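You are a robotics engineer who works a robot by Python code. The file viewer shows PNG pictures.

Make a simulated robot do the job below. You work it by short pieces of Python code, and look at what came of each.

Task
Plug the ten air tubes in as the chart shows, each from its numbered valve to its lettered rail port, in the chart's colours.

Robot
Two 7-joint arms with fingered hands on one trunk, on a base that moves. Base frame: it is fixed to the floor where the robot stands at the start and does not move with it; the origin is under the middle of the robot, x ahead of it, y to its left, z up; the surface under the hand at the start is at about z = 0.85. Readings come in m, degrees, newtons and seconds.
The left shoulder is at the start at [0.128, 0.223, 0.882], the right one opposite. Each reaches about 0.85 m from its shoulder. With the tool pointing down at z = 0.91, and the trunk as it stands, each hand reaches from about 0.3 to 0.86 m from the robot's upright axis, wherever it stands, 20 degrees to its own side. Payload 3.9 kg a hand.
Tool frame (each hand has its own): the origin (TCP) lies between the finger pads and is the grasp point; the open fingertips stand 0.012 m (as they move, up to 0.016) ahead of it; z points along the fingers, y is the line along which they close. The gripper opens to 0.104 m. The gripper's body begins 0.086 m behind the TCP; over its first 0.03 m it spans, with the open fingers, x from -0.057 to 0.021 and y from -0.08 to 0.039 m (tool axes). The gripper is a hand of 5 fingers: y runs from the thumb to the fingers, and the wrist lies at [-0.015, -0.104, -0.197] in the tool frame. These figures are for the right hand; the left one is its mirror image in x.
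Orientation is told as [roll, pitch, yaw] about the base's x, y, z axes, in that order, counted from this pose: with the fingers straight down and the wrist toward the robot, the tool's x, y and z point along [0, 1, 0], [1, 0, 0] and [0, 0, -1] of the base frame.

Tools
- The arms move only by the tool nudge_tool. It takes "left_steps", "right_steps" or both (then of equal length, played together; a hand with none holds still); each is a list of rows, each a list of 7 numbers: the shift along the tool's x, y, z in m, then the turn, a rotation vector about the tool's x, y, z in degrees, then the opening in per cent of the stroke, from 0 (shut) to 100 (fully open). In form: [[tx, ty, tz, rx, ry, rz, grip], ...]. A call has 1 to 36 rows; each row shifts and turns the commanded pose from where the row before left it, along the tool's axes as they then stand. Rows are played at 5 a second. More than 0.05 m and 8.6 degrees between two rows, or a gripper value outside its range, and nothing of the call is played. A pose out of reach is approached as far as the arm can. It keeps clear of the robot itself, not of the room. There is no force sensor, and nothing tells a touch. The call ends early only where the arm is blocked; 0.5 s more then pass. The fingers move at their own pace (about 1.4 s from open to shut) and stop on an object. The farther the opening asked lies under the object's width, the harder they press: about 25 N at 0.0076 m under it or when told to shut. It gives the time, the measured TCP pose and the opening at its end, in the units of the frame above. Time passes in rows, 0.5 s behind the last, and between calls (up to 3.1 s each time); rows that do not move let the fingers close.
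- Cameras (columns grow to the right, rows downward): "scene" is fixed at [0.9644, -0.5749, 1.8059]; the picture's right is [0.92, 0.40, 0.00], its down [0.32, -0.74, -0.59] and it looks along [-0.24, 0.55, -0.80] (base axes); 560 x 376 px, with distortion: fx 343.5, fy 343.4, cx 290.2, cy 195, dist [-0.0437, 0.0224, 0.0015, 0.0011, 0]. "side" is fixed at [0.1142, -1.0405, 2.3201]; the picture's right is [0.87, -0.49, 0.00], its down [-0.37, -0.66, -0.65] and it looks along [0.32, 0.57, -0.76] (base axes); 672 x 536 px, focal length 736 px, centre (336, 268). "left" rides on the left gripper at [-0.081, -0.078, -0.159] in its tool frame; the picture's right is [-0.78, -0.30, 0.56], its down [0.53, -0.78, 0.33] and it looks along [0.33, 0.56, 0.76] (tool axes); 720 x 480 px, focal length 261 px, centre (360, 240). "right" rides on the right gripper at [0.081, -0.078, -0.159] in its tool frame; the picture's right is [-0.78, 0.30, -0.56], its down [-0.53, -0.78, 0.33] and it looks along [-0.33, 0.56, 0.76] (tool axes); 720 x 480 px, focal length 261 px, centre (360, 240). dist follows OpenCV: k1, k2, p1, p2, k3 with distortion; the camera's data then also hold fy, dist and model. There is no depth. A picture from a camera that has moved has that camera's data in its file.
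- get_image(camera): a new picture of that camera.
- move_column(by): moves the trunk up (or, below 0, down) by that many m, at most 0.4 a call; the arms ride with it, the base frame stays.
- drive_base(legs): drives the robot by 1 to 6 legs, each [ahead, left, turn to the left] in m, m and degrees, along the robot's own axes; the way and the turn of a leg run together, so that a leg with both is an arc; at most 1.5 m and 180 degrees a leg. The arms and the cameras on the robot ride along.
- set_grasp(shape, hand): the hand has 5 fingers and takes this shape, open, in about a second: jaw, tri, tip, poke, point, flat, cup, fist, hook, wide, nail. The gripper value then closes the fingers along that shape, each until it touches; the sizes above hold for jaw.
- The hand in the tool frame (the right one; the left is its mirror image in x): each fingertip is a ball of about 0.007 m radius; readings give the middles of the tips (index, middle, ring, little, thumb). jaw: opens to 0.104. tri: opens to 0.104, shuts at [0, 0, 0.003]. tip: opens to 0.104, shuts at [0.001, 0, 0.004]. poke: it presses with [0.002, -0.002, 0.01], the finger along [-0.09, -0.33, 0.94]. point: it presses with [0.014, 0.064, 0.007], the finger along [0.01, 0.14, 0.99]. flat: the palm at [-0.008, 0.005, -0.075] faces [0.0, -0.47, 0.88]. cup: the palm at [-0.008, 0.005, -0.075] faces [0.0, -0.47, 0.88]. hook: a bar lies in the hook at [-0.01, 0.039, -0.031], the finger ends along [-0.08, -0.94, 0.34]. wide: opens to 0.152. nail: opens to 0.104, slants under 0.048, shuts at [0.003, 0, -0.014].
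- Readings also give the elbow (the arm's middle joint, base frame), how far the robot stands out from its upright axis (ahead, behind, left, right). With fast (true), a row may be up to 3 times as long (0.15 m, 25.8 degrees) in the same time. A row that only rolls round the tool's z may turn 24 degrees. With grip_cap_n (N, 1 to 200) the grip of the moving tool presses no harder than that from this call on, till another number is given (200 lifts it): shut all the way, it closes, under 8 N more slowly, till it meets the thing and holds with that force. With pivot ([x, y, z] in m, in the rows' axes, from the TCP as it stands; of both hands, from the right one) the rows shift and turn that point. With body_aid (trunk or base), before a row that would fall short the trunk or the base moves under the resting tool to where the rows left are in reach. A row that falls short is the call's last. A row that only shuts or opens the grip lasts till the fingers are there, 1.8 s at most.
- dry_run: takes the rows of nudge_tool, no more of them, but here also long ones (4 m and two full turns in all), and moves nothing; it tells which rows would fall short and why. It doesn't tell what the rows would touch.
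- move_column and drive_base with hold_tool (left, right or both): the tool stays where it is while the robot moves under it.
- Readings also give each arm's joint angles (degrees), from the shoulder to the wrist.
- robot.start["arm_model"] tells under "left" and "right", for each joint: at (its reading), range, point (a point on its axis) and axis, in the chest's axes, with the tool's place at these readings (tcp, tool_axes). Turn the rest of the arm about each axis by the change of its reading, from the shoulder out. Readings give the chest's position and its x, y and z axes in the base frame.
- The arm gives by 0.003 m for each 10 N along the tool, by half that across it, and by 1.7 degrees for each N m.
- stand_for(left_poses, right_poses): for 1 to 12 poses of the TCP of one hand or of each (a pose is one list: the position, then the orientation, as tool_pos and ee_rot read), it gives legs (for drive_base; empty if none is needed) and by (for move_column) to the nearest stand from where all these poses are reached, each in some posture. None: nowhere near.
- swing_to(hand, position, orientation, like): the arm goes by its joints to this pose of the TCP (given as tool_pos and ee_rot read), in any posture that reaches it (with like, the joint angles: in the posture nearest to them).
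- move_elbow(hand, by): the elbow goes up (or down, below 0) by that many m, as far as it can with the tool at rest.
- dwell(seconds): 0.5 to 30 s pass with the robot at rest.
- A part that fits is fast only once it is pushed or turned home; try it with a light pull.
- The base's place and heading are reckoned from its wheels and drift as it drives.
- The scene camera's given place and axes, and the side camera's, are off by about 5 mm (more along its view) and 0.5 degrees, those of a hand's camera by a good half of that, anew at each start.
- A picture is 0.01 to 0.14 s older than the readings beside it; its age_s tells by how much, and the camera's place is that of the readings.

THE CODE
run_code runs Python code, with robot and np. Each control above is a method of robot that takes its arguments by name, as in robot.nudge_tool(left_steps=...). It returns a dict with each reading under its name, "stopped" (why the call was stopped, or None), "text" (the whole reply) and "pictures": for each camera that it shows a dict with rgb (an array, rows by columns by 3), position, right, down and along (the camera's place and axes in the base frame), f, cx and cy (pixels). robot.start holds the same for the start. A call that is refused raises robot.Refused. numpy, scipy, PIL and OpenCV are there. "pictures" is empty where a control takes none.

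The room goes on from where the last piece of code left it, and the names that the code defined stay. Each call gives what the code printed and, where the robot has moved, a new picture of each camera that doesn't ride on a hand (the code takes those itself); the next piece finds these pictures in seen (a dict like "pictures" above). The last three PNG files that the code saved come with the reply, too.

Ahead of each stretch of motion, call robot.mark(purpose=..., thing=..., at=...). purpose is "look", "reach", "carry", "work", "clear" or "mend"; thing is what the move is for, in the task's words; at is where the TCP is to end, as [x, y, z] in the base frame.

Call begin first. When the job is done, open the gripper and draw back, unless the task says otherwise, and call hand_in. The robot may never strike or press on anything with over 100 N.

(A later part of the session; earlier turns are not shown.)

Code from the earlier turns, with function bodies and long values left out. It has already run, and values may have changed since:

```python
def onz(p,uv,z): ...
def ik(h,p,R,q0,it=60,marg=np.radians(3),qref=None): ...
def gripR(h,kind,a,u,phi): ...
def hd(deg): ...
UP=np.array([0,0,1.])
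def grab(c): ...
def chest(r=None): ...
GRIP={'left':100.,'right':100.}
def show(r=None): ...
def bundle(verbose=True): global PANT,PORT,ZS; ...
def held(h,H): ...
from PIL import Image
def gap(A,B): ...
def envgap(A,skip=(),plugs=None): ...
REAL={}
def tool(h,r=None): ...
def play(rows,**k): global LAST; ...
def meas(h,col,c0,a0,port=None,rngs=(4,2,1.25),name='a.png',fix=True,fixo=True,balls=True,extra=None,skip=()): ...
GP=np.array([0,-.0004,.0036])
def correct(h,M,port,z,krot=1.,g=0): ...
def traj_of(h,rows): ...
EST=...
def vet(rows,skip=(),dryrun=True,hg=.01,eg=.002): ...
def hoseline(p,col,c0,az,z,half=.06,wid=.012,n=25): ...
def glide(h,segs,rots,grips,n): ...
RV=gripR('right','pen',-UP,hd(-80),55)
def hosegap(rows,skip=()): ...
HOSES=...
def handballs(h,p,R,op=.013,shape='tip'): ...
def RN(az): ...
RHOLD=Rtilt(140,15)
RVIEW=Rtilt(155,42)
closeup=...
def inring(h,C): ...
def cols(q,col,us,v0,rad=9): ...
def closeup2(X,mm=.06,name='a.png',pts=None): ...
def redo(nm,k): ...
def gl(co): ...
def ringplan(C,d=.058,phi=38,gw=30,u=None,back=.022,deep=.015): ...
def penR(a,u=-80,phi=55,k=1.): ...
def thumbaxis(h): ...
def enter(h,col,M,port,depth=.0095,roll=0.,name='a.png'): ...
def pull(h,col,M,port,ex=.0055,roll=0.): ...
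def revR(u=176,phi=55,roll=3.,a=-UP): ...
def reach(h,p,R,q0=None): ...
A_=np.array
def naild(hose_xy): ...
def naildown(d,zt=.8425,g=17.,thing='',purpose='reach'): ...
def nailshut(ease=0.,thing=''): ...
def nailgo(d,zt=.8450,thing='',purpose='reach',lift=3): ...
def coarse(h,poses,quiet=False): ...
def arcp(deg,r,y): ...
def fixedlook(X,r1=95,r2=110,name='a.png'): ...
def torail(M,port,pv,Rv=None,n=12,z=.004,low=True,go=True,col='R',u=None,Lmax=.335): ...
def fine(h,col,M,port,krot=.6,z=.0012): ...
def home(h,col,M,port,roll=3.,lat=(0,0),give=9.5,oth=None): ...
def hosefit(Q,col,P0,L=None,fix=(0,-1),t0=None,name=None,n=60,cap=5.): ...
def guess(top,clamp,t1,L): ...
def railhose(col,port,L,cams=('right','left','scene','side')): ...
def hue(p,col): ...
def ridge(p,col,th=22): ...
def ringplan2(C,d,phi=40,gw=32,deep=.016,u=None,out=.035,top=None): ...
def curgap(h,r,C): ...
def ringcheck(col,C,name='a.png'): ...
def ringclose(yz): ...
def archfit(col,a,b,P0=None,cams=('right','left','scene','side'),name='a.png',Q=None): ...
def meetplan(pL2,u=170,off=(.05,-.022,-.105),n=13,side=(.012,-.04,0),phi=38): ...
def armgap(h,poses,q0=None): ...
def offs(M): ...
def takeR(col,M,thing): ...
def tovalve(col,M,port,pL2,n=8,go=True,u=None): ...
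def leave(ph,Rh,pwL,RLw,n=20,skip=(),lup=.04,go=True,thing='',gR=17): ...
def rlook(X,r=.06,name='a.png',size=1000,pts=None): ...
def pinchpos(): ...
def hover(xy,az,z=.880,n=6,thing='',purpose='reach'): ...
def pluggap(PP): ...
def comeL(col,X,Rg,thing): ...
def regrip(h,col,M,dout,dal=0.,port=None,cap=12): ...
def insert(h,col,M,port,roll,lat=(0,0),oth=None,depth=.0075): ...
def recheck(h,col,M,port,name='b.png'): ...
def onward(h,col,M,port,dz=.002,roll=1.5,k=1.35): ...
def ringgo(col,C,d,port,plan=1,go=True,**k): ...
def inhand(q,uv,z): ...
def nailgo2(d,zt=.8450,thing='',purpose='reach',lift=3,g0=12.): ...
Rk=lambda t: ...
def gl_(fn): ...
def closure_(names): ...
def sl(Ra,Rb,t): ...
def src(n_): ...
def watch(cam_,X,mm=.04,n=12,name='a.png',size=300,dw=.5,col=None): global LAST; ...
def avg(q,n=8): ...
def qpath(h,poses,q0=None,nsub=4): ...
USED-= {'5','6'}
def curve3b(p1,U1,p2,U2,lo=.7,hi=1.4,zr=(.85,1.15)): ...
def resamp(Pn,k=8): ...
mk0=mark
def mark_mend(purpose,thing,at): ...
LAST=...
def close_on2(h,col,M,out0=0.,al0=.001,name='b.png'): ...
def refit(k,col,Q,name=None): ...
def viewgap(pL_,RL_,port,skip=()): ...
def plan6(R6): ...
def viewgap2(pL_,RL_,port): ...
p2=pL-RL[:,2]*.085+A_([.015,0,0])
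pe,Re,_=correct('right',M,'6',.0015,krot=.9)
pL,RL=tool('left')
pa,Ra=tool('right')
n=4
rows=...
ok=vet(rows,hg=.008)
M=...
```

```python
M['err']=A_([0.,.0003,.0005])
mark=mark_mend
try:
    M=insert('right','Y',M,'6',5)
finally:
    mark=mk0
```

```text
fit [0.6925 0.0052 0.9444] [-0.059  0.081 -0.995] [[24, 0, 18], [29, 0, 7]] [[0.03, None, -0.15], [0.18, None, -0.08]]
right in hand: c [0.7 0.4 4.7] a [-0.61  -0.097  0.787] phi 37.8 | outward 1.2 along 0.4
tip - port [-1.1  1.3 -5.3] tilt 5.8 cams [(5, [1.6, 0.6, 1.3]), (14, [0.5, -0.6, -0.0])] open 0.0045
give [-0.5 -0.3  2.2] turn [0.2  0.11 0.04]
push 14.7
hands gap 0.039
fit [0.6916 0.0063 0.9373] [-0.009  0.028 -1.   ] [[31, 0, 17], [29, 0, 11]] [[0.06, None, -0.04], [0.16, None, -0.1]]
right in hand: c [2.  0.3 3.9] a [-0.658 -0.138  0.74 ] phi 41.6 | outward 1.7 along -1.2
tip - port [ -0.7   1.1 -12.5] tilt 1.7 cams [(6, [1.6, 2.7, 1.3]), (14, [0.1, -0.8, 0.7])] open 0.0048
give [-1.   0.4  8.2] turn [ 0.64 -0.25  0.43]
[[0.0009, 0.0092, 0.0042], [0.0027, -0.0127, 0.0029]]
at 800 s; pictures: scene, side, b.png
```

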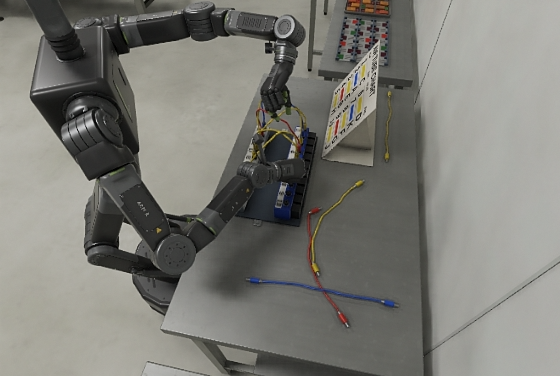

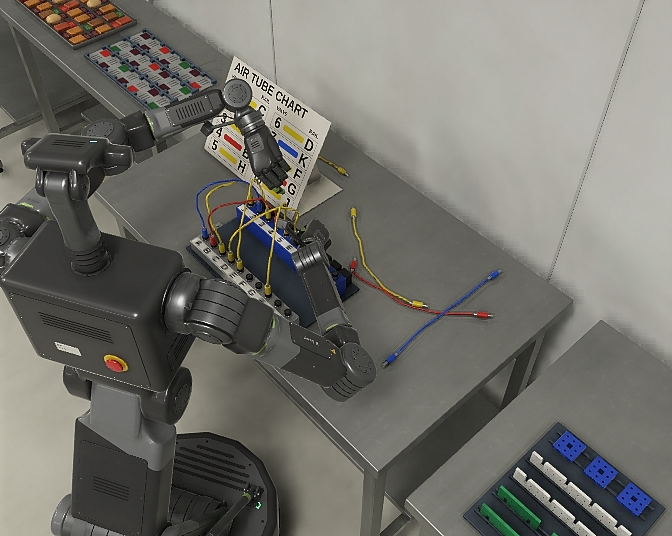

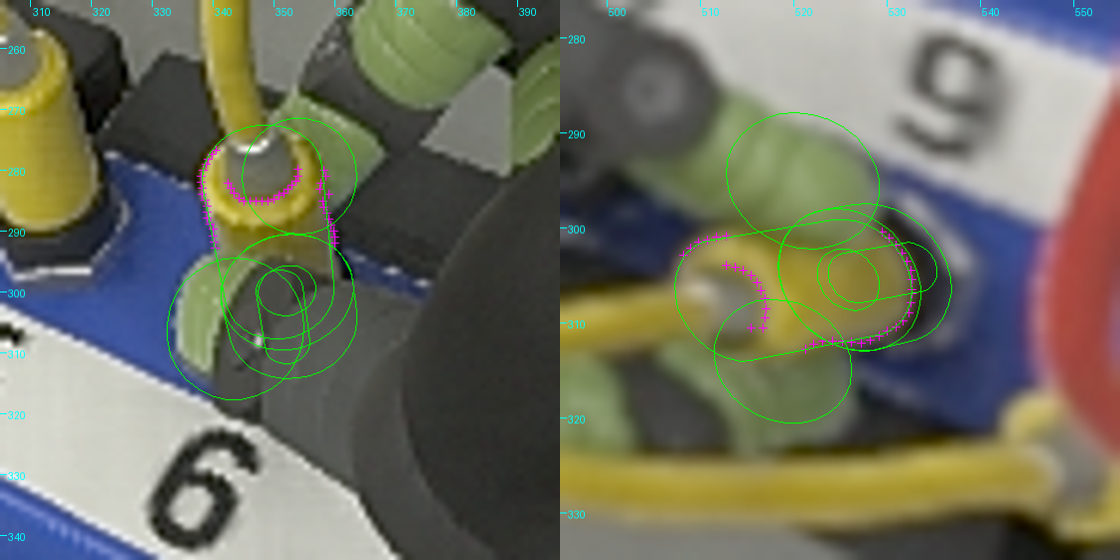

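```python
mark=mark_mend
try:
    M=pull('right','Y',M,'6',roll=-5)
finally:
    mark=mk0
for n in ['rlook','nailgo','nailgo2','pinchpos','hoseline','path','Rtilt','RN','revR','pluggap','coarse','qpath','hosefit','restand','leg_to']:
    try: print(src(n) or '')
    except Exception as e: print(n,'ERR',e)
```

```text
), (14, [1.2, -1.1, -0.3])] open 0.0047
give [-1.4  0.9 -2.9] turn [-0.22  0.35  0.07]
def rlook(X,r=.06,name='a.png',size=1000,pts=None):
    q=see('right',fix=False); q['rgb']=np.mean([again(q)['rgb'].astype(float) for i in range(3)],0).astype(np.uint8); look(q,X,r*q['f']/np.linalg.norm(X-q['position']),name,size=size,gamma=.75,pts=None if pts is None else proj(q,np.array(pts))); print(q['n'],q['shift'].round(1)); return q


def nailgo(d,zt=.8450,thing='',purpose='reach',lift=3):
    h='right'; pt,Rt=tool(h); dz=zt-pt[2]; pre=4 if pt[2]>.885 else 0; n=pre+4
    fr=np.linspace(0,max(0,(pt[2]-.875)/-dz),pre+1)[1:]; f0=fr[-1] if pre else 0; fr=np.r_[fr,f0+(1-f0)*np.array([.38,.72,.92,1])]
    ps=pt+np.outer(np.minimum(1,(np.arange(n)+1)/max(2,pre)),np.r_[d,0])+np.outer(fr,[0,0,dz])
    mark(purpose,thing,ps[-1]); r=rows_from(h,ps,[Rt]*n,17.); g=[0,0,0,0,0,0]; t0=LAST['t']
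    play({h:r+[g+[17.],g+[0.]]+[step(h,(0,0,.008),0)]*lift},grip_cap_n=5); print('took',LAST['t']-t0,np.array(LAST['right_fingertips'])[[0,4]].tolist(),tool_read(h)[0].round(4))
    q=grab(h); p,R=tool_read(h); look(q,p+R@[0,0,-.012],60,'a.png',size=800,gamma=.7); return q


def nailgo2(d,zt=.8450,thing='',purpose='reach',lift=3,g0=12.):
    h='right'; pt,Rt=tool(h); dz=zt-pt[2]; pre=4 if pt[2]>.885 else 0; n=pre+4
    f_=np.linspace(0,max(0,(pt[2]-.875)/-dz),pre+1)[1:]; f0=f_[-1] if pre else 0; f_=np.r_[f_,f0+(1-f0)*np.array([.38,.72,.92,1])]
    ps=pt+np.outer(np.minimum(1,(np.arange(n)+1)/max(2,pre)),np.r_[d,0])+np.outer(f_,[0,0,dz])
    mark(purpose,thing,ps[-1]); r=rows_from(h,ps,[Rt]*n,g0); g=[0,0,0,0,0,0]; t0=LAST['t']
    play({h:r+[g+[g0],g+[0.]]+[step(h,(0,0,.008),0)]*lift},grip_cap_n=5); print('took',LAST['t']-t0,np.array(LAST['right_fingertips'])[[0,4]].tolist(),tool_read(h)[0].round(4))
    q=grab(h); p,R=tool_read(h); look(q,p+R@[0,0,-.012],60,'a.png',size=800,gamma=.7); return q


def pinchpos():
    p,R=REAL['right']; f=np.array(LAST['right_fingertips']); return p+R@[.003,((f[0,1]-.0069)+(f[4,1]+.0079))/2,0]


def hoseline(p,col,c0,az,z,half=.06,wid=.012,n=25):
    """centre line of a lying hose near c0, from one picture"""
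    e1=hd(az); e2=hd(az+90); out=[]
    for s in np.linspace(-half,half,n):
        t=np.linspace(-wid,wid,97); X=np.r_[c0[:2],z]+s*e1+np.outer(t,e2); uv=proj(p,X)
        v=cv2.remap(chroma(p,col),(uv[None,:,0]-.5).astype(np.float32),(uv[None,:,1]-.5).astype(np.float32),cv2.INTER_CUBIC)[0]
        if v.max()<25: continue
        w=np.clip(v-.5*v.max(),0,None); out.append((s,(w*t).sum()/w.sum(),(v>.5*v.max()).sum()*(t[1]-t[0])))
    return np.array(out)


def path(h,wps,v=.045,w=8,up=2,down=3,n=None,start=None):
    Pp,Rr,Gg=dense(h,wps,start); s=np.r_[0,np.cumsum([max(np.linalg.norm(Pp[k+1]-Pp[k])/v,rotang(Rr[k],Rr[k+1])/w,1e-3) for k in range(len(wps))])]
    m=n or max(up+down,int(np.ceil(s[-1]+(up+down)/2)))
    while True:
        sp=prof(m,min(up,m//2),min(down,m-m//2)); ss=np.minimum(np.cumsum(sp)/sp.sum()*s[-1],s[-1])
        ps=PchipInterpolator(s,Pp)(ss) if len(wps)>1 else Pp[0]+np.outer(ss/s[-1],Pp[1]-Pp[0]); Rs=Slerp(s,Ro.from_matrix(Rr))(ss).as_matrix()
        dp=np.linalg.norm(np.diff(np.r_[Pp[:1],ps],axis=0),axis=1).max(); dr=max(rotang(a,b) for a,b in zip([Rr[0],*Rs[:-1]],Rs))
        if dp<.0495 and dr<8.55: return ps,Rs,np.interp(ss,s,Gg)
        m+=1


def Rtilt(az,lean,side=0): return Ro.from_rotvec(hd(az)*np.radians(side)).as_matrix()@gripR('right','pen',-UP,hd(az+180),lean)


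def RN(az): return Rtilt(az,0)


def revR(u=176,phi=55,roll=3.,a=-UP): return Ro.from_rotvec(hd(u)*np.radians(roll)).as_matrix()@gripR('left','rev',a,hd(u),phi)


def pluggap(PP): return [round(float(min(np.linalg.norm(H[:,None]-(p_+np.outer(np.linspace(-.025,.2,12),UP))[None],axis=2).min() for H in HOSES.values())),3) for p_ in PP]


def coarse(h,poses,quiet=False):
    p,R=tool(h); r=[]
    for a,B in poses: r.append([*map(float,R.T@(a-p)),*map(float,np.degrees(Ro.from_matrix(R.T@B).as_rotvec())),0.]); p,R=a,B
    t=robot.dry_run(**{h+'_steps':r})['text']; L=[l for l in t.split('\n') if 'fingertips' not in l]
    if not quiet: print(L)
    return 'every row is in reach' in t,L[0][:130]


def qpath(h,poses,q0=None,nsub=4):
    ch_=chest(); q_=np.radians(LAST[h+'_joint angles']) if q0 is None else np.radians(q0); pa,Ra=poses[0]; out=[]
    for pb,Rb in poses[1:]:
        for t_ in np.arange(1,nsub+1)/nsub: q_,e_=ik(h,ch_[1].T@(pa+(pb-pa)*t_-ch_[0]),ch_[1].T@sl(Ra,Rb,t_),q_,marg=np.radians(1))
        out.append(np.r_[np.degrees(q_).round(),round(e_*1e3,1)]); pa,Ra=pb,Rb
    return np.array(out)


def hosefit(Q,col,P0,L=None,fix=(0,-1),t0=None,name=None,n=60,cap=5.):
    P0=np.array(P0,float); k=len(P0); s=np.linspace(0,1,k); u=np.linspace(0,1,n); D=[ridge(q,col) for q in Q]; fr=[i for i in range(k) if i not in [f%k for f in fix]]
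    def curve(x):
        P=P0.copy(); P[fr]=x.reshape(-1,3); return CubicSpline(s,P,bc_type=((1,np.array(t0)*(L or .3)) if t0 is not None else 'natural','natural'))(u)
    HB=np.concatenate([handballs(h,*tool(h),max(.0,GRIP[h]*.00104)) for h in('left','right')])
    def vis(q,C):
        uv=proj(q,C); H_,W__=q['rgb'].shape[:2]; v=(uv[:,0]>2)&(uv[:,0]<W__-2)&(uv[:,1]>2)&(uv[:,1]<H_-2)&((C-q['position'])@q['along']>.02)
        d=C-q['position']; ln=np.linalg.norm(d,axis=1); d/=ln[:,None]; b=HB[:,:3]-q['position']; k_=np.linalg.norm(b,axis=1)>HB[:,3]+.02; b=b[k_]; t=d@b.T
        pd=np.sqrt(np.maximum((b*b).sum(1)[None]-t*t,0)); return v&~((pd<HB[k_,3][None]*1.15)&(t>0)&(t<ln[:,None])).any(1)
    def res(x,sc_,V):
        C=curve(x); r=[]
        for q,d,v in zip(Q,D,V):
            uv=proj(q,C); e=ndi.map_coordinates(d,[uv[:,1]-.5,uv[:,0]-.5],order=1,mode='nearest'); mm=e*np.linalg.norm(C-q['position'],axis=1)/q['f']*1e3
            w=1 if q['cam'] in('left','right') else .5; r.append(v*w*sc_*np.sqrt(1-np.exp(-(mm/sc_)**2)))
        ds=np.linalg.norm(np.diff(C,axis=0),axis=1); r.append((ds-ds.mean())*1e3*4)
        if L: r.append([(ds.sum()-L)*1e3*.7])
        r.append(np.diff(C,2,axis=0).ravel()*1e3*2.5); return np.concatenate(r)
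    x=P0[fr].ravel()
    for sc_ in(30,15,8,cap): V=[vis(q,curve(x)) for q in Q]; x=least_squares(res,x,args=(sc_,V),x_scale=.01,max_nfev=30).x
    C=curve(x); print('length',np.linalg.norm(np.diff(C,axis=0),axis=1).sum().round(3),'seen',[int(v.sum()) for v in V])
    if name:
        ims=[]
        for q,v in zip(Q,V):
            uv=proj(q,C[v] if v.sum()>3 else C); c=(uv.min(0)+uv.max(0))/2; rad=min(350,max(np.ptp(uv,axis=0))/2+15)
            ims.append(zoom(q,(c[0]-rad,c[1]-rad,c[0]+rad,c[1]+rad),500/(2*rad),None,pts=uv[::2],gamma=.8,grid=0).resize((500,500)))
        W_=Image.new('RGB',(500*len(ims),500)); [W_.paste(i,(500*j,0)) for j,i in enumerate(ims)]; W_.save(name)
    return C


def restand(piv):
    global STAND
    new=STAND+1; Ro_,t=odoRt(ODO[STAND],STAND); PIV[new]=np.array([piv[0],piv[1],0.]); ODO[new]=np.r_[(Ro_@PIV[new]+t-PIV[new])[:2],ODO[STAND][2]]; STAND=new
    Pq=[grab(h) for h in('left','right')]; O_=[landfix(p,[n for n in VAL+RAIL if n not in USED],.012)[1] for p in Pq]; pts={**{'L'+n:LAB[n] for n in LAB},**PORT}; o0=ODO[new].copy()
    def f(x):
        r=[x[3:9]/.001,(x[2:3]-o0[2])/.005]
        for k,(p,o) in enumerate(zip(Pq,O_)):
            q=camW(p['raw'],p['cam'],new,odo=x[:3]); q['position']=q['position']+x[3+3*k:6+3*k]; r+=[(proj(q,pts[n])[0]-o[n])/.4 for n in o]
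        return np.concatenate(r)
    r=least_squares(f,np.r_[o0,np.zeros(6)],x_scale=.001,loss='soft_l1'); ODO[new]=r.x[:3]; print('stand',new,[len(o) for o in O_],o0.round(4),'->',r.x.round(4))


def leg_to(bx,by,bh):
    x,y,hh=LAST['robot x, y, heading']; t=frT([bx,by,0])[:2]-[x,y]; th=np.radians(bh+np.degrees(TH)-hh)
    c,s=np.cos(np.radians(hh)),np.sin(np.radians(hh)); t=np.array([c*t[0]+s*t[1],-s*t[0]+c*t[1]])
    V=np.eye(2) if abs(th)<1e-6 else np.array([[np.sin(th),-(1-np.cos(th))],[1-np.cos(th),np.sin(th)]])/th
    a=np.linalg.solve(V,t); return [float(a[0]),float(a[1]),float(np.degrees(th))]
at 800 s; pictures: scene, side, c.png
```

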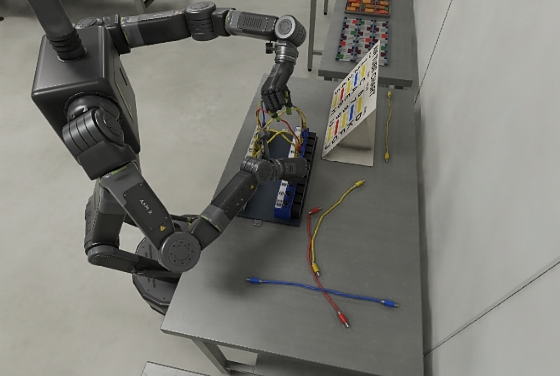

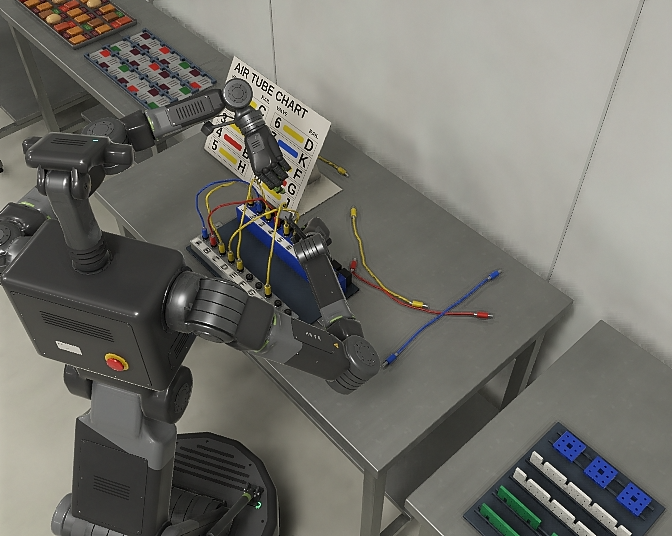

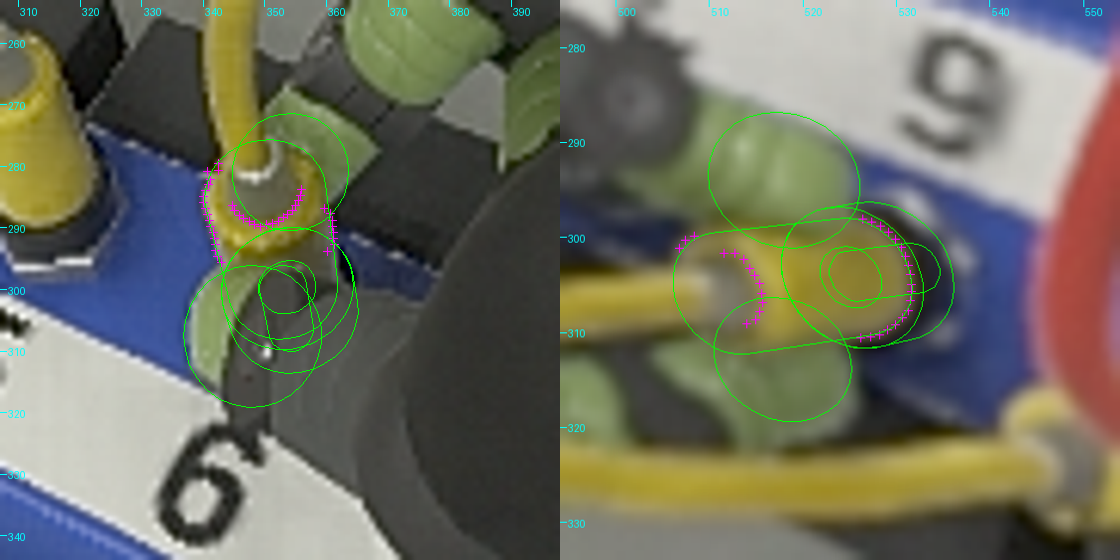

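```python
print((M['err']*1e3).round(1),M['give'])
USED.add('6')
Q=M['Q']+[grab('scene'),grab('side')]
HOSES['5']=refit('5','Y',Q,name='b.png')
P0=guess(PORT['D']+UP*.032,PORT['6']+UP*.032,-UP,.349)
HOSES['6']=archfit('Y','D','6',Q=Q,name='a.png')
for k in '56': print(k,HOSES[k][::8].round(3).tolist())
Image.fromarray(M['Q'][0]['rgb']).resize((1440,960)).save('c.png')
```

```text
[ -0.3   1.  -12.8] [-1.4407  0.9196 -2.9174]
length 0.349 seen [37, 60, 29, 35]
length 0.349 seen [40, 60, 44, 39]
5 [[0.537, -0.07, 0.934], [0.552, -0.062, 0.978], [0.579, -0.046, 1.013], [0.607, -0.027, 1.049], [0.639, -0.005, 1.073], [0.674, 0.019, 1.063], [0.687, 0.036, 1.021], [0.691, 0.043, 0.974]]
6 [[0.537, 0.082, 0.934], [0.543, 0.075, 0.98], [0.563, 0.059, 1.018], [0.592, 0.037, 1.048], [0.625, 0.011, 1.07], [0.664, -0.005, 1.061], [0.692, -0.005, 1.023], [0.695, 0.002, 0.975]]
at 800 s; pictures: b.png, a.png, c.png
```

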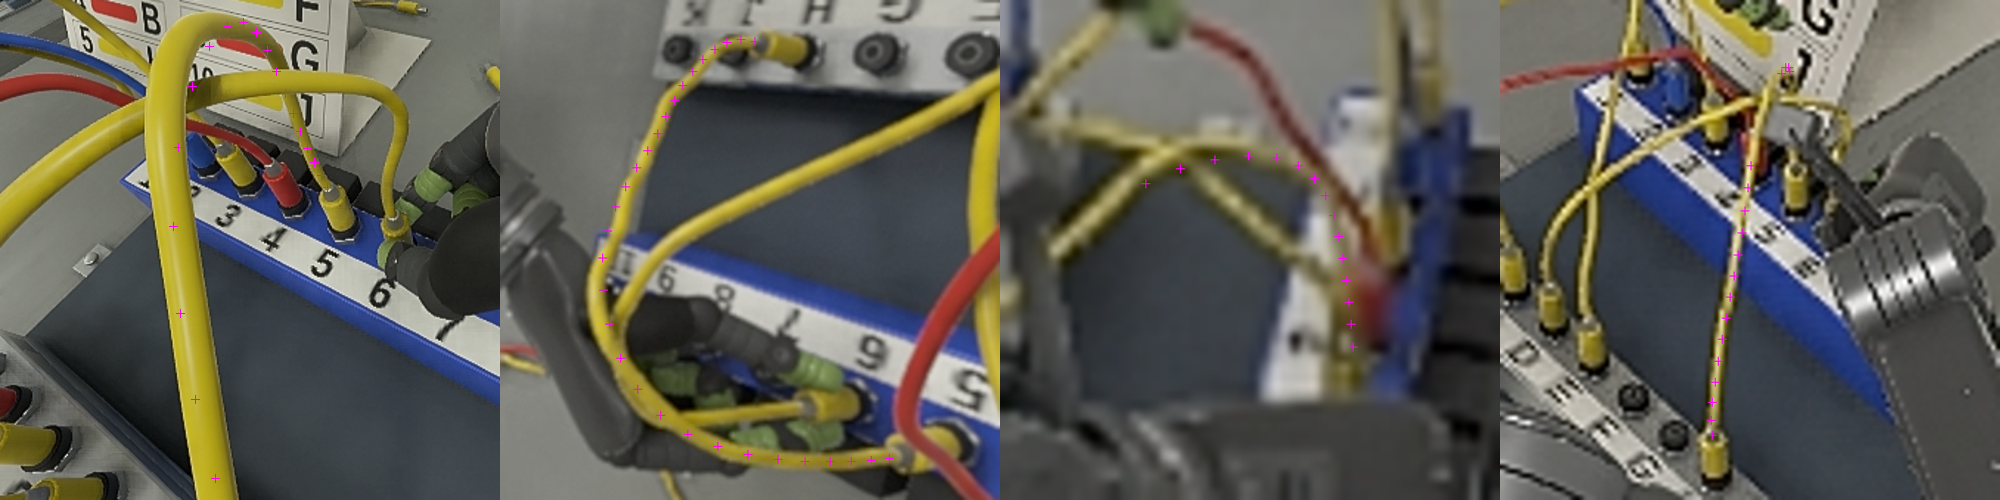

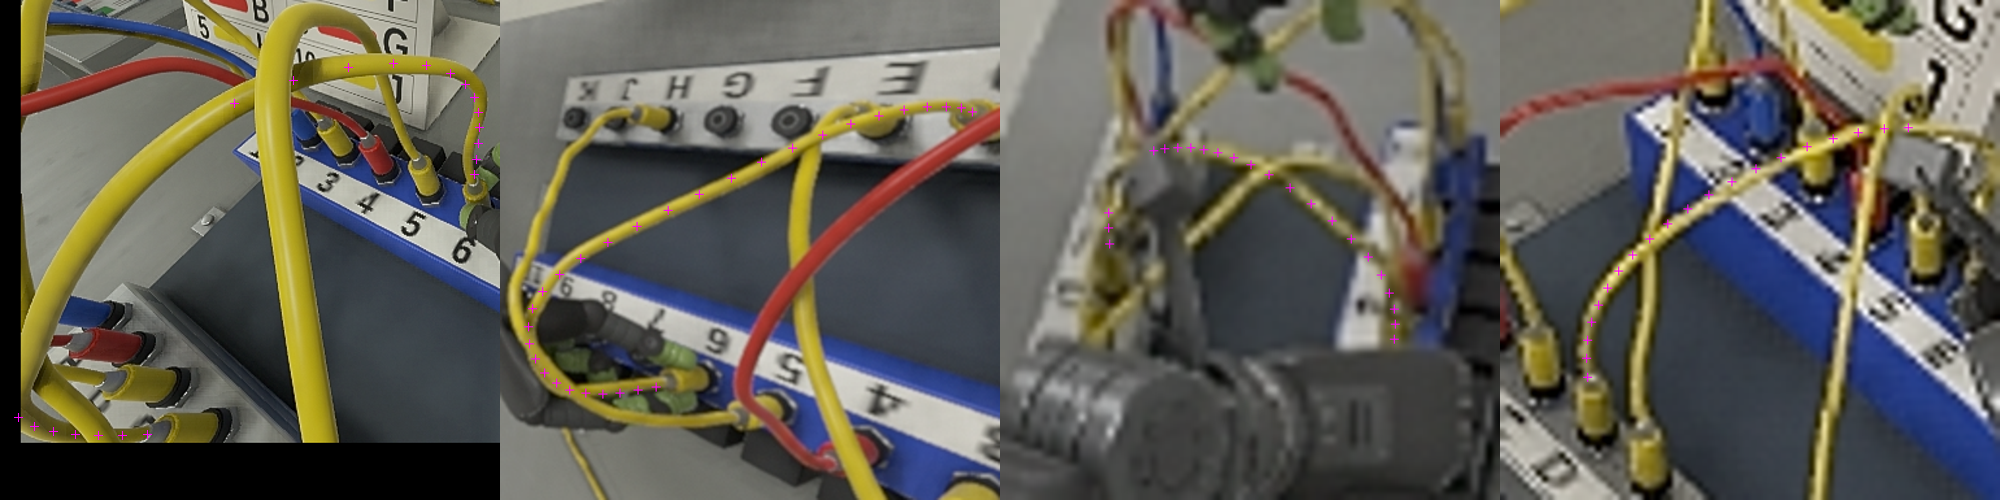

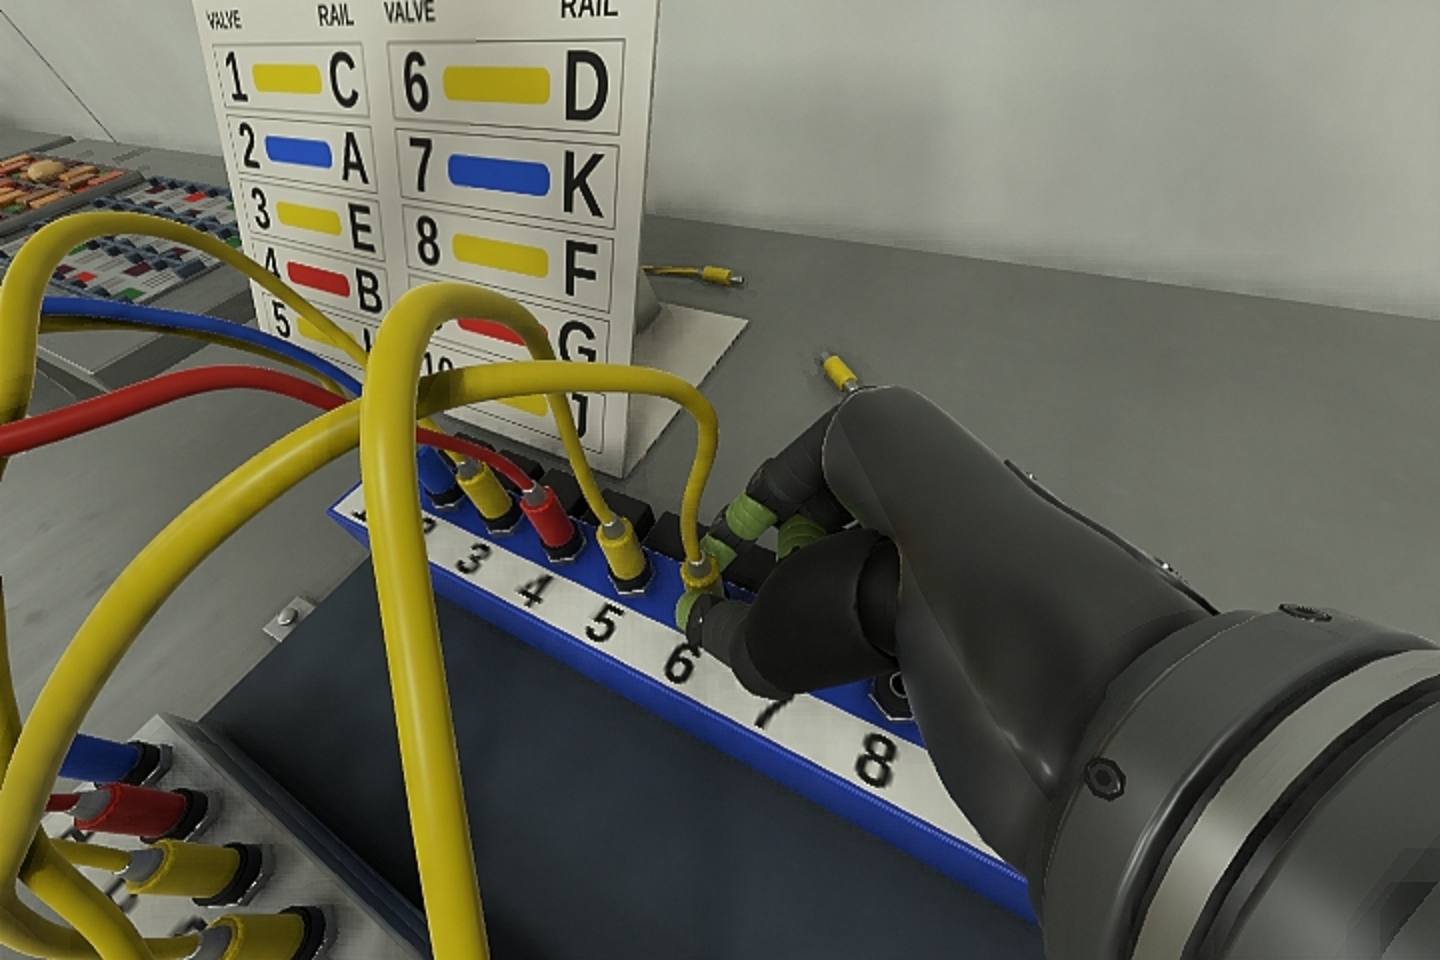

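```python
print(LAST['robot x, y, heading'],LAST['stands out'],chest()[0], LAST['trunk travel left (down, up)'])
print(src('ringplan')); print(src('ringplan2')); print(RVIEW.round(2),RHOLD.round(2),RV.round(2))
qL0=LAST['left_joint angles']; qR0=LAST['right_joint angles']; np.set_printoptions(linewidth=200,suppress=True)
for dy,dx in ((0,0),(.10,0),(.10,-.02)):
    o=A_([dx,dy,0]); print('base shift',-o)
    PR=[tool('right')]+[(PORT[v]+o+A_([0,0,.018]),RV) for v in ['7','8','9','10']]+[(PORT['10']+o+A_([.02,-.09,.08]),RV)]
    print(qpath('right',PR))
    RLm=gripR('left','rev',-UP,hd(165),35)
    PL=[tool('left')]+[(PORT[v]+o+A_([-.04,.0,.15]),RLm) for v in ['7','8','9','10']]+[(A_([.5,-.146,1.0])+o,revR(177))]+[(PORT[v]+o+A_([0,0,.015]),revR(177)) for v in 'KJGF']
    print(qpath('left',PL))
```

```text
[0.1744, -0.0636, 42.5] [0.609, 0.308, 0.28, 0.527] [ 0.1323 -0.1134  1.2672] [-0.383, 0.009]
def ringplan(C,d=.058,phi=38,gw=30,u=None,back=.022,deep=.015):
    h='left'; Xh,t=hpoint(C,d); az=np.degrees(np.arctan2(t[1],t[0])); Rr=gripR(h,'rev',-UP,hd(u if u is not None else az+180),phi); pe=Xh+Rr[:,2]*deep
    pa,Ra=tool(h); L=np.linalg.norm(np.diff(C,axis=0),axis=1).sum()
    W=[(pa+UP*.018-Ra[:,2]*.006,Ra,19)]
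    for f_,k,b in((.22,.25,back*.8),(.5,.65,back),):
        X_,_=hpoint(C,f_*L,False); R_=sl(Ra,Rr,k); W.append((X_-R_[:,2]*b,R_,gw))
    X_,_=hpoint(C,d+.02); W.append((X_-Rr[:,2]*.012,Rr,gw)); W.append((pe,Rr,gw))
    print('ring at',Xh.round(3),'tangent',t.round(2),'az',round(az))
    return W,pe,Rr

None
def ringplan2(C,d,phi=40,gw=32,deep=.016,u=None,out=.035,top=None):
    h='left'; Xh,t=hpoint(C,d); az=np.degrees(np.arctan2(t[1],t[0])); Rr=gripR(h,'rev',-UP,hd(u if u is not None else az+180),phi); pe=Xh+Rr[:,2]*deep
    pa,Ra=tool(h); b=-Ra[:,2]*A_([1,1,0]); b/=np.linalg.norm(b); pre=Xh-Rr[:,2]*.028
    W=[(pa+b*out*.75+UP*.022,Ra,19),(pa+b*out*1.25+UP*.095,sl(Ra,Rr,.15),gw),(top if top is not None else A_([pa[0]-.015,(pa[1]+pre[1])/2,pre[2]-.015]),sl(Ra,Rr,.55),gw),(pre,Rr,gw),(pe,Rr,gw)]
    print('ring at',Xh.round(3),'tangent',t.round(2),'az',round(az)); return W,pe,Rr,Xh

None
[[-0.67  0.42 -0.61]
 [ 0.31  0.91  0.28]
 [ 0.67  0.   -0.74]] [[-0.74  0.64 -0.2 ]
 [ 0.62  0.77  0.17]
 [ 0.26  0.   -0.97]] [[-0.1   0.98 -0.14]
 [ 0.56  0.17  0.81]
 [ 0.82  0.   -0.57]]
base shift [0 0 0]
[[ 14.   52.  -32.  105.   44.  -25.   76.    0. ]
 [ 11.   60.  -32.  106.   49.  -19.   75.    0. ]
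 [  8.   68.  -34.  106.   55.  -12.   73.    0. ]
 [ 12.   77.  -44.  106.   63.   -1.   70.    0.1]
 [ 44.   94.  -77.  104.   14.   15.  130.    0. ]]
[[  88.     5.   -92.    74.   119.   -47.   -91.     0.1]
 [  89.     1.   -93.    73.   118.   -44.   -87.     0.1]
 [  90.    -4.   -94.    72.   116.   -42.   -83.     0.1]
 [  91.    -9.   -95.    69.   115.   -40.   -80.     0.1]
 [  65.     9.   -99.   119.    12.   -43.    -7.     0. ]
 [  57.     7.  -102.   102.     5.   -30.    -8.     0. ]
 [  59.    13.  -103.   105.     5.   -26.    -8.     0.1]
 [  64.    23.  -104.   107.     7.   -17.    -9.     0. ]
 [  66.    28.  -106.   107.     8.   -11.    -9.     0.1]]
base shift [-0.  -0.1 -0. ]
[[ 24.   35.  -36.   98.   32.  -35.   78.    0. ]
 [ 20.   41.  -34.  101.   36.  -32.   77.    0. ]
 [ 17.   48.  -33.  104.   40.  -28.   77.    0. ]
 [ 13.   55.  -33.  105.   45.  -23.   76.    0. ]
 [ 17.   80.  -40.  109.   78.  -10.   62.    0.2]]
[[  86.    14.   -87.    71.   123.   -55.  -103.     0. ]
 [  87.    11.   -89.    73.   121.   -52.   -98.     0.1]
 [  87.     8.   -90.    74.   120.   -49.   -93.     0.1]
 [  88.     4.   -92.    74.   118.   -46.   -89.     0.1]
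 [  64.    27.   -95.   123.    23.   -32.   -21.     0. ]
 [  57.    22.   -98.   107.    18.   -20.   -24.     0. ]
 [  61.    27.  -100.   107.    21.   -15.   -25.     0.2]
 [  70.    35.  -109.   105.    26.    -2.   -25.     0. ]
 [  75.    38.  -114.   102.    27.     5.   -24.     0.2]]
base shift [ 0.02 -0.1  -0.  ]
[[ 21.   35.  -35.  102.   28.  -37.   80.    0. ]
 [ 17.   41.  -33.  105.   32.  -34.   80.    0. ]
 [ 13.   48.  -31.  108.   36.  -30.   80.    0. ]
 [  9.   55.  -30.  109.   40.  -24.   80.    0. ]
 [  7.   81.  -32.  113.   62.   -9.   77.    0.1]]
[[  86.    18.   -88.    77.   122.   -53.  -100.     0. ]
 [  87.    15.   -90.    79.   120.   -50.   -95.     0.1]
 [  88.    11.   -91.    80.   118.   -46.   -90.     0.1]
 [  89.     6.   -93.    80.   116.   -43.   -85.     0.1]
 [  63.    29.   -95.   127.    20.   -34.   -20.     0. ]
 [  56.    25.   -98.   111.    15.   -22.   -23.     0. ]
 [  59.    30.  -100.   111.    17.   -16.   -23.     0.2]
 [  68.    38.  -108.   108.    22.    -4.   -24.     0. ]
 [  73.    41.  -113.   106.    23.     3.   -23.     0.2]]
at 800 s; pictures: none, as the robot has not moved
```

```python
XP=A_([.518,-.146,.978]); RLw=revR(177); pwL=XP-RLw@GP-RLw[:,2]*.048; ph=A_([.676,-.389,.893])
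g0=GRIP['right']; GRIP['right']=100
def leave2(ph,Rh,pwL,RLw,n=20,go=False,thing='',gR=17,back=.06,upR=.02,via=None):
    pL,RL=tool('left'); pa,Ra=tool('right'); gL=max(GRIP['left'],24); b=-Ra[:,2]*back*A_([1,1,.6])+UP*upR
    d=pwL-pL
    rows={'right':glide('right',[(b,0,7,3.5),(np.r_[(ph-pa-b)[:2],0],2,n-5,5),(UP*(ph[2]-pa[2]-b[2]),n-11,11,5)],[(Rh,1,n-2,4)],[(3,100),(12,gR),(n,gR)],n),
      'left':glide('left',[(A_([d[0],0,0]),2,n-8,5),(A_([0,d[1],0]),5,n-7,5),(UP*d[2],n-11,11,5)],[(RLw,3,n-5,5)],[(1,gL),(7,gL),(n,45)],n)}
    ok=vet(rows); hg=hosegap(rows)
    print('arm',min(armgap('left',list(zip(*traj_of('left',rows['left'])))),key=lambda x:x[1]),min(armgap('right',list(zip(*traj_of('right',rows['right']))))))
    return rows,ok and hg>.008
rows,ok=leave2(ph,RN(17),pwL,RLw)
GRIP['right']=g0; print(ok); print(src('hosegap'))
```

```text
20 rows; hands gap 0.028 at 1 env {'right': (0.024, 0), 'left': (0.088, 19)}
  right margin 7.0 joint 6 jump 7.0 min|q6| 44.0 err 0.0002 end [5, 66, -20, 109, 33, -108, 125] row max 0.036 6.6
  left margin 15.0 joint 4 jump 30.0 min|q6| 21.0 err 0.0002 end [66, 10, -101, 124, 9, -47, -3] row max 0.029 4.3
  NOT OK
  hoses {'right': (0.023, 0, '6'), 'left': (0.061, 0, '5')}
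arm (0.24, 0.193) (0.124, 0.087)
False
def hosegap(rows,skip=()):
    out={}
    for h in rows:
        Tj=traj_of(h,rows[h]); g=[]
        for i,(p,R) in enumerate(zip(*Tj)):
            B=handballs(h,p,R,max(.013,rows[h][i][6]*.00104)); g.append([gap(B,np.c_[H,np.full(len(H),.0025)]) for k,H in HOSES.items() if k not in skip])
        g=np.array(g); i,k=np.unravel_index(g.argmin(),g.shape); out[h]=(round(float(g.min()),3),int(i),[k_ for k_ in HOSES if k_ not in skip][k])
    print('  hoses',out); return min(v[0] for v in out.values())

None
at 800 s; pictures: none, as the robot has not moved
```

```python
def qtraj(h,r):
    ch_=chest(); q=np.radians(LAST[h+'_joint angles']); qs=[]
    for p,R in zip(*traj_of(h,r)): q,e=ik(h,ch_[1].T@(p-ch_[0]),ch_[1].T@R,q,marg=np.radians(1)); qs.append(np.degrees(q))
    return np.array(qs)
pL,RL=tool('left'); d=pwL-pL; n=20
best=[]
for ra,rd in ((1,12),(1,16),(3,15),(6,13),(8,12)):
  for xa,xd in ((2,12),(2,16),(5,12)):
    for ya,yd in ((2,14),(5,13),(8,11)):
        r=glide('left',[(A_([d[0],0,0]),xa,xd,5),(A_([0,d[1],0]),ya,yd,5),(UP*d[2],n-10,10,5)],[(RLw,ra,rd,5)],[(1,24),(7,24),(n,45)],n)
        qs=qtraj('left',r); best.append((np.abs(np.diff(qs,axis=0)).max().round(),np.abs(qs[:,5]).min().round(),ra,rd,xa,xd,ya,yd))
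for b in sorted(best)[:8]: print(b)
```

```text
(np.float64(26.0), np.float64(20.0), 1, 16, 2, 12, 5, 13)
(np.float64(27.0), np.float64(17.0), 1, 12, 2, 16, 8, 11)
(np.float64(28.0), np.float64(20.0), 6, 13, 2, 12, 5, 13)
(np.float64(28.0), np.float64(22.0), 1, 16, 2, 12, 8, 11)
(np.float64(29.0), np.float64(18.0), 1, 16, 2, 16, 8, 11)
(np.float64(29.0), np.float64(20.0), 3, 15, 2, 12, 5, 13)
(np.float64(30.0), np.float64(14.0), 3, 15, 2, 16, 2, 14)
(np.float64(30.0), np.float64(19.0), 1, 12, 2, 12, 8, 11)
at 800 s; pictures: none, as the robot has not moved
```

```python
mark('clear','yellow tube 6, let go',tool('right')[0])
LAST=robot.set_grasp(shape='nail',hand='right'); GRIP['right']=100; EST['right']=EST['left']=None
n=22; pL,RL=tool('left'); d=pwL-pL; pa,Ra=tool('right'); b=-Ra[:,2]*.06*A_([1,1,.6])+UP*.02
rows={'right':glide('right',[(b,0,7,3.5),(np.r_[(ph-pa-b)[:2],0],2,n-6,5),(UP*(ph[2]-pa[2]-b[2]),n-12,12,5)],[(RN(17),2,n-3,4)],[(3,100),(13,17),(n,17)],n),
      'left':glide('left',[(A_([d[0],0,0]),2,14,5),(A_([0,d[1],0]),5,15,5),(UP*d[2],n-11,11,5)],[(RLw,1,18,5)],[(1,24),(7,24),(n,45)],n)}
ok=vet(rows); hg=hosegap(rows)
q=grab('right'); Image.fromarray(q['rgb']).resize((1080,720)).save('a.png')
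print(ok,hg)
```

```text
22 rows; hands gap 0.027 at 0 env {'right': (0.025, 0), 'left': (0.088, 21)}
  right margin 3.0 joint 1 jump 20.0 min|q6| 44.0 err 0.0001 end [-63, 116, 19, 109, 63, -74, 155] row max 0.033 6.2
  left margin 14.0 joint 4 jump 27.0 min|q6| 21.0 err 0.0002 end [67, 10, -102, 124, 8, -46, -1] row max 0.025 3.3
  hoses {'right': (0.024, 0, '6'), 'left': (0.061, 0, '5')}
True 0.024
at 801 s; pictures: scene, side, a.png
```

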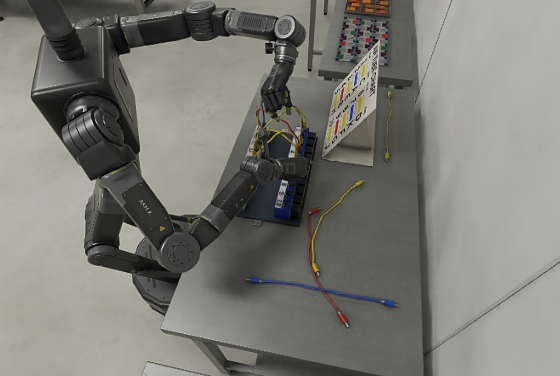

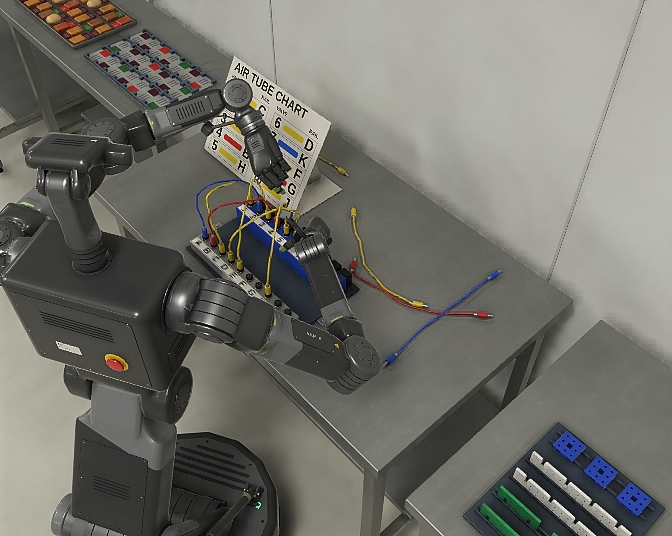

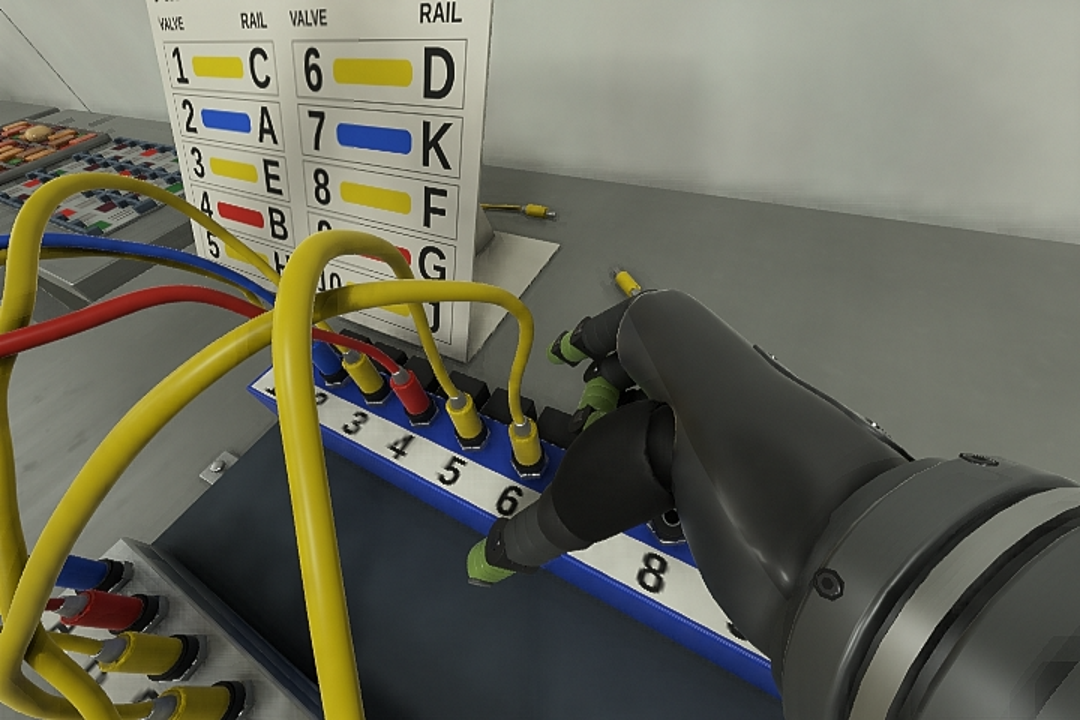

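```python
best=[]
for ra,rd in ((1,n-2),(1,n-1),(3,n-3),(5,n-5)):
  for za in (8,10,12):
    for xd in (n-8,n-5,n-2):
        r=glide('right',[(b,0,7,3.5),(np.r_[(ph-pa-b)[:2],0],2,xd,5),(UP*(ph[2]-pa[2]-b[2]),za,n-za,5)],[(RN(17),ra,rd,4)],[(3,100),(13,17),(n,17)],n)
        qs=qtraj('right',r); Tj=traj_of('right',r); eg=min(envgap(handballs('right',p,R,w[6]*.00104)) for p,R,w in zip(*Tj,r))
        best.append((np.abs(np.diff(qs,axis=0)).max().round(),qs[:,5].min().round(),round(eg,3),ra,rd,za,xd,qs[-1].round().tolist(),r))
best.sort(key=lambda x:(x[0],-x[1]))
for x in best[:6]: print(x[:-1])
c=[x for x in best if x[2]>.02][0]; rows['right']=c[-1]
ok=vet(rows); hg=hosegap(rows)
if ok and hg>.01:
    mark('reach','blue tube for valve 7',ph); play(rows); EST['right']=EST['left']=None; show()
    q=rlook(A_([.676,-.389,.857]),r=.06)
```

```text
(np.float64(6.0), np.float64(-107.0), np.float64(0.025), 3, 19, 8, 20, [6.0, 66.0, -22.0, 109.0, 33.0, -107.0, 126.0])
(np.float64(6.0), np.float64(-107.0), np.float64(0.025), 3, 19, 10, 20, [6.0, 67.0, -23.0, 109.0, 34.0, -107.0, 126.0])
(np.float64(6.0), np.float64(-107.0), np.float64(0.025), 3, 19, 12, 20, [7.0, 67.0, -23.0, 109.0, 34.0, -107.0, 127.0])
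(np.float64(6.0), np.float64(-108.0), np.float64(0.025), 1, 20, 8, 17, [5.0, 66.0, -21.0, 109.0, 32.0, -108.0, 125.0])
(np.float64(6.0), np.float64(-108.0), np.float64(0.025), 1, 20, 10, 17, [5.0, 66.0, -21.0, 109.0, 33.0, -108.0, 125.0])
(np.float64(6.0), np.float64(-108.0), np.float64(0.025), 1, 20, 12, 17, [5.0, 66.0, -21.0, 109.0, 33.0, -108.0, 125.0])
22 rows; hands gap 0.027 at 0 env {'right': (0.025, 0), 'left': (0.088, 21)}
  right margin 8.0 joint 6 jump 6.0 min|q6| 44.0 err 0.0002 end [6, 66, -22, 109, 33, -107, 126] row max 0.026 6.2
  left margin 14.0 joint 4 jump 27.0 min|q6| 21.0 err 0.0002 end [67, 10, -102, 124, 8, -46, -1] row max 0.025 3.3
  hoses {'right': (0.024, 0, '6'), 'left': (0.061, 0, '5')}
left: p [ 0.475  -0.144   1.0079] open 0.0438 q [64.3, 10.3, -100.2, 124.0, 9.1, -46.5, -5.0] elbow [0.289 0.28  1.122]
right: p [ 0.6755 -0.3889  0.8921] open 0.0176 q [5.3, 66.9, -22.2, 109.6, 33.3, -106.7, 126.8] elbow [ 0.445 -0.532  1.132]
t 807.1 stopped None chest z 1.2692
0 [0. 0. 0.]
at 807 s; pictures: scene, side, a.png
```

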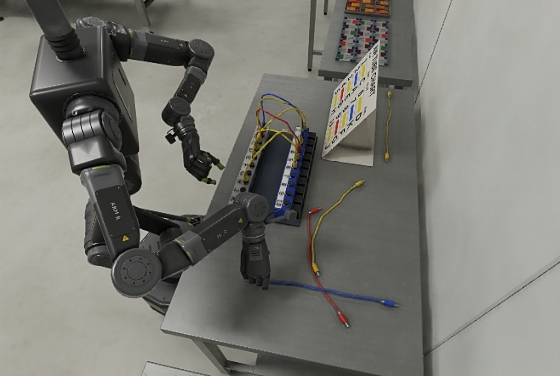

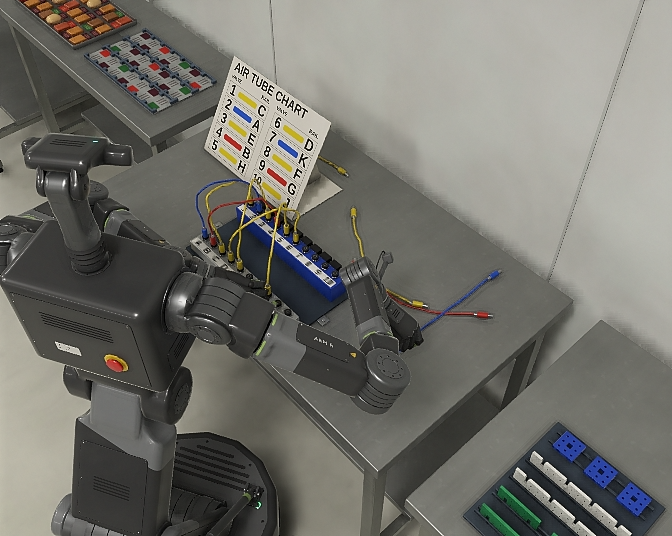

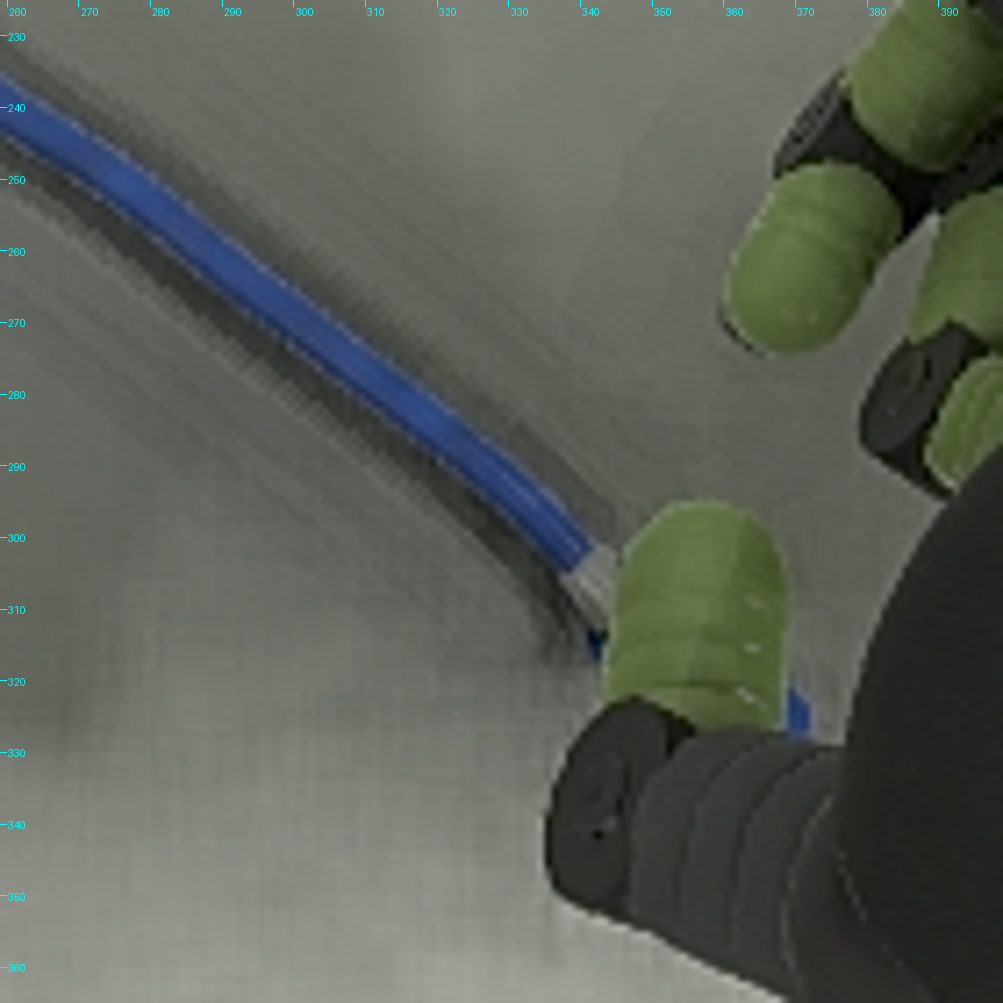

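```python
print(src('onz')); 
fe=onz(q,(339.5,302.5),.857); print('ferrule end',fe, 'pinch',pinchpos(), REAL['right'][0])
hl=hoseline(q,'B',fe,8,.8565,half=.05,n=21); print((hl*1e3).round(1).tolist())
print(np.array(LAST['right_fingertips'])[[0,4]])
```

```text
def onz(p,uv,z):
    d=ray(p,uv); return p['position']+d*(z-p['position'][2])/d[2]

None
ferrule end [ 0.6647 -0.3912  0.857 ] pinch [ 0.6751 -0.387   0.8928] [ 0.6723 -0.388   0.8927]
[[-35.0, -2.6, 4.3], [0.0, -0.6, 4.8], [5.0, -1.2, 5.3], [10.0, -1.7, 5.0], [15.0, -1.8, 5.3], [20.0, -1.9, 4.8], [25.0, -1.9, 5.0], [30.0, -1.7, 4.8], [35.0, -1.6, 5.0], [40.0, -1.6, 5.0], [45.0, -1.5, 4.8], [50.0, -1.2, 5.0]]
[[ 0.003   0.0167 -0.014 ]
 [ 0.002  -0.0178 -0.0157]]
at 807 s; pictures: none, as the robot has not moved
```

```python
tg=fe+hd(8)*.0115-hd(98)*.0017; d=(tg-pinchpos())[:2]; print(d)
q=nailgo2(d,zt=.845,thing='blue tube for valve 7',g0=14.)
```

```text
[ 0.0013 -0.0043]
took 3.7999999999999545 [[0.0033, 0.0043, -0.0129], [0.0031, -0.0116, -0.015]] [ 0.6754 -0.3938  0.8684]
at 811 s; pictures: scene, side, a.png
```

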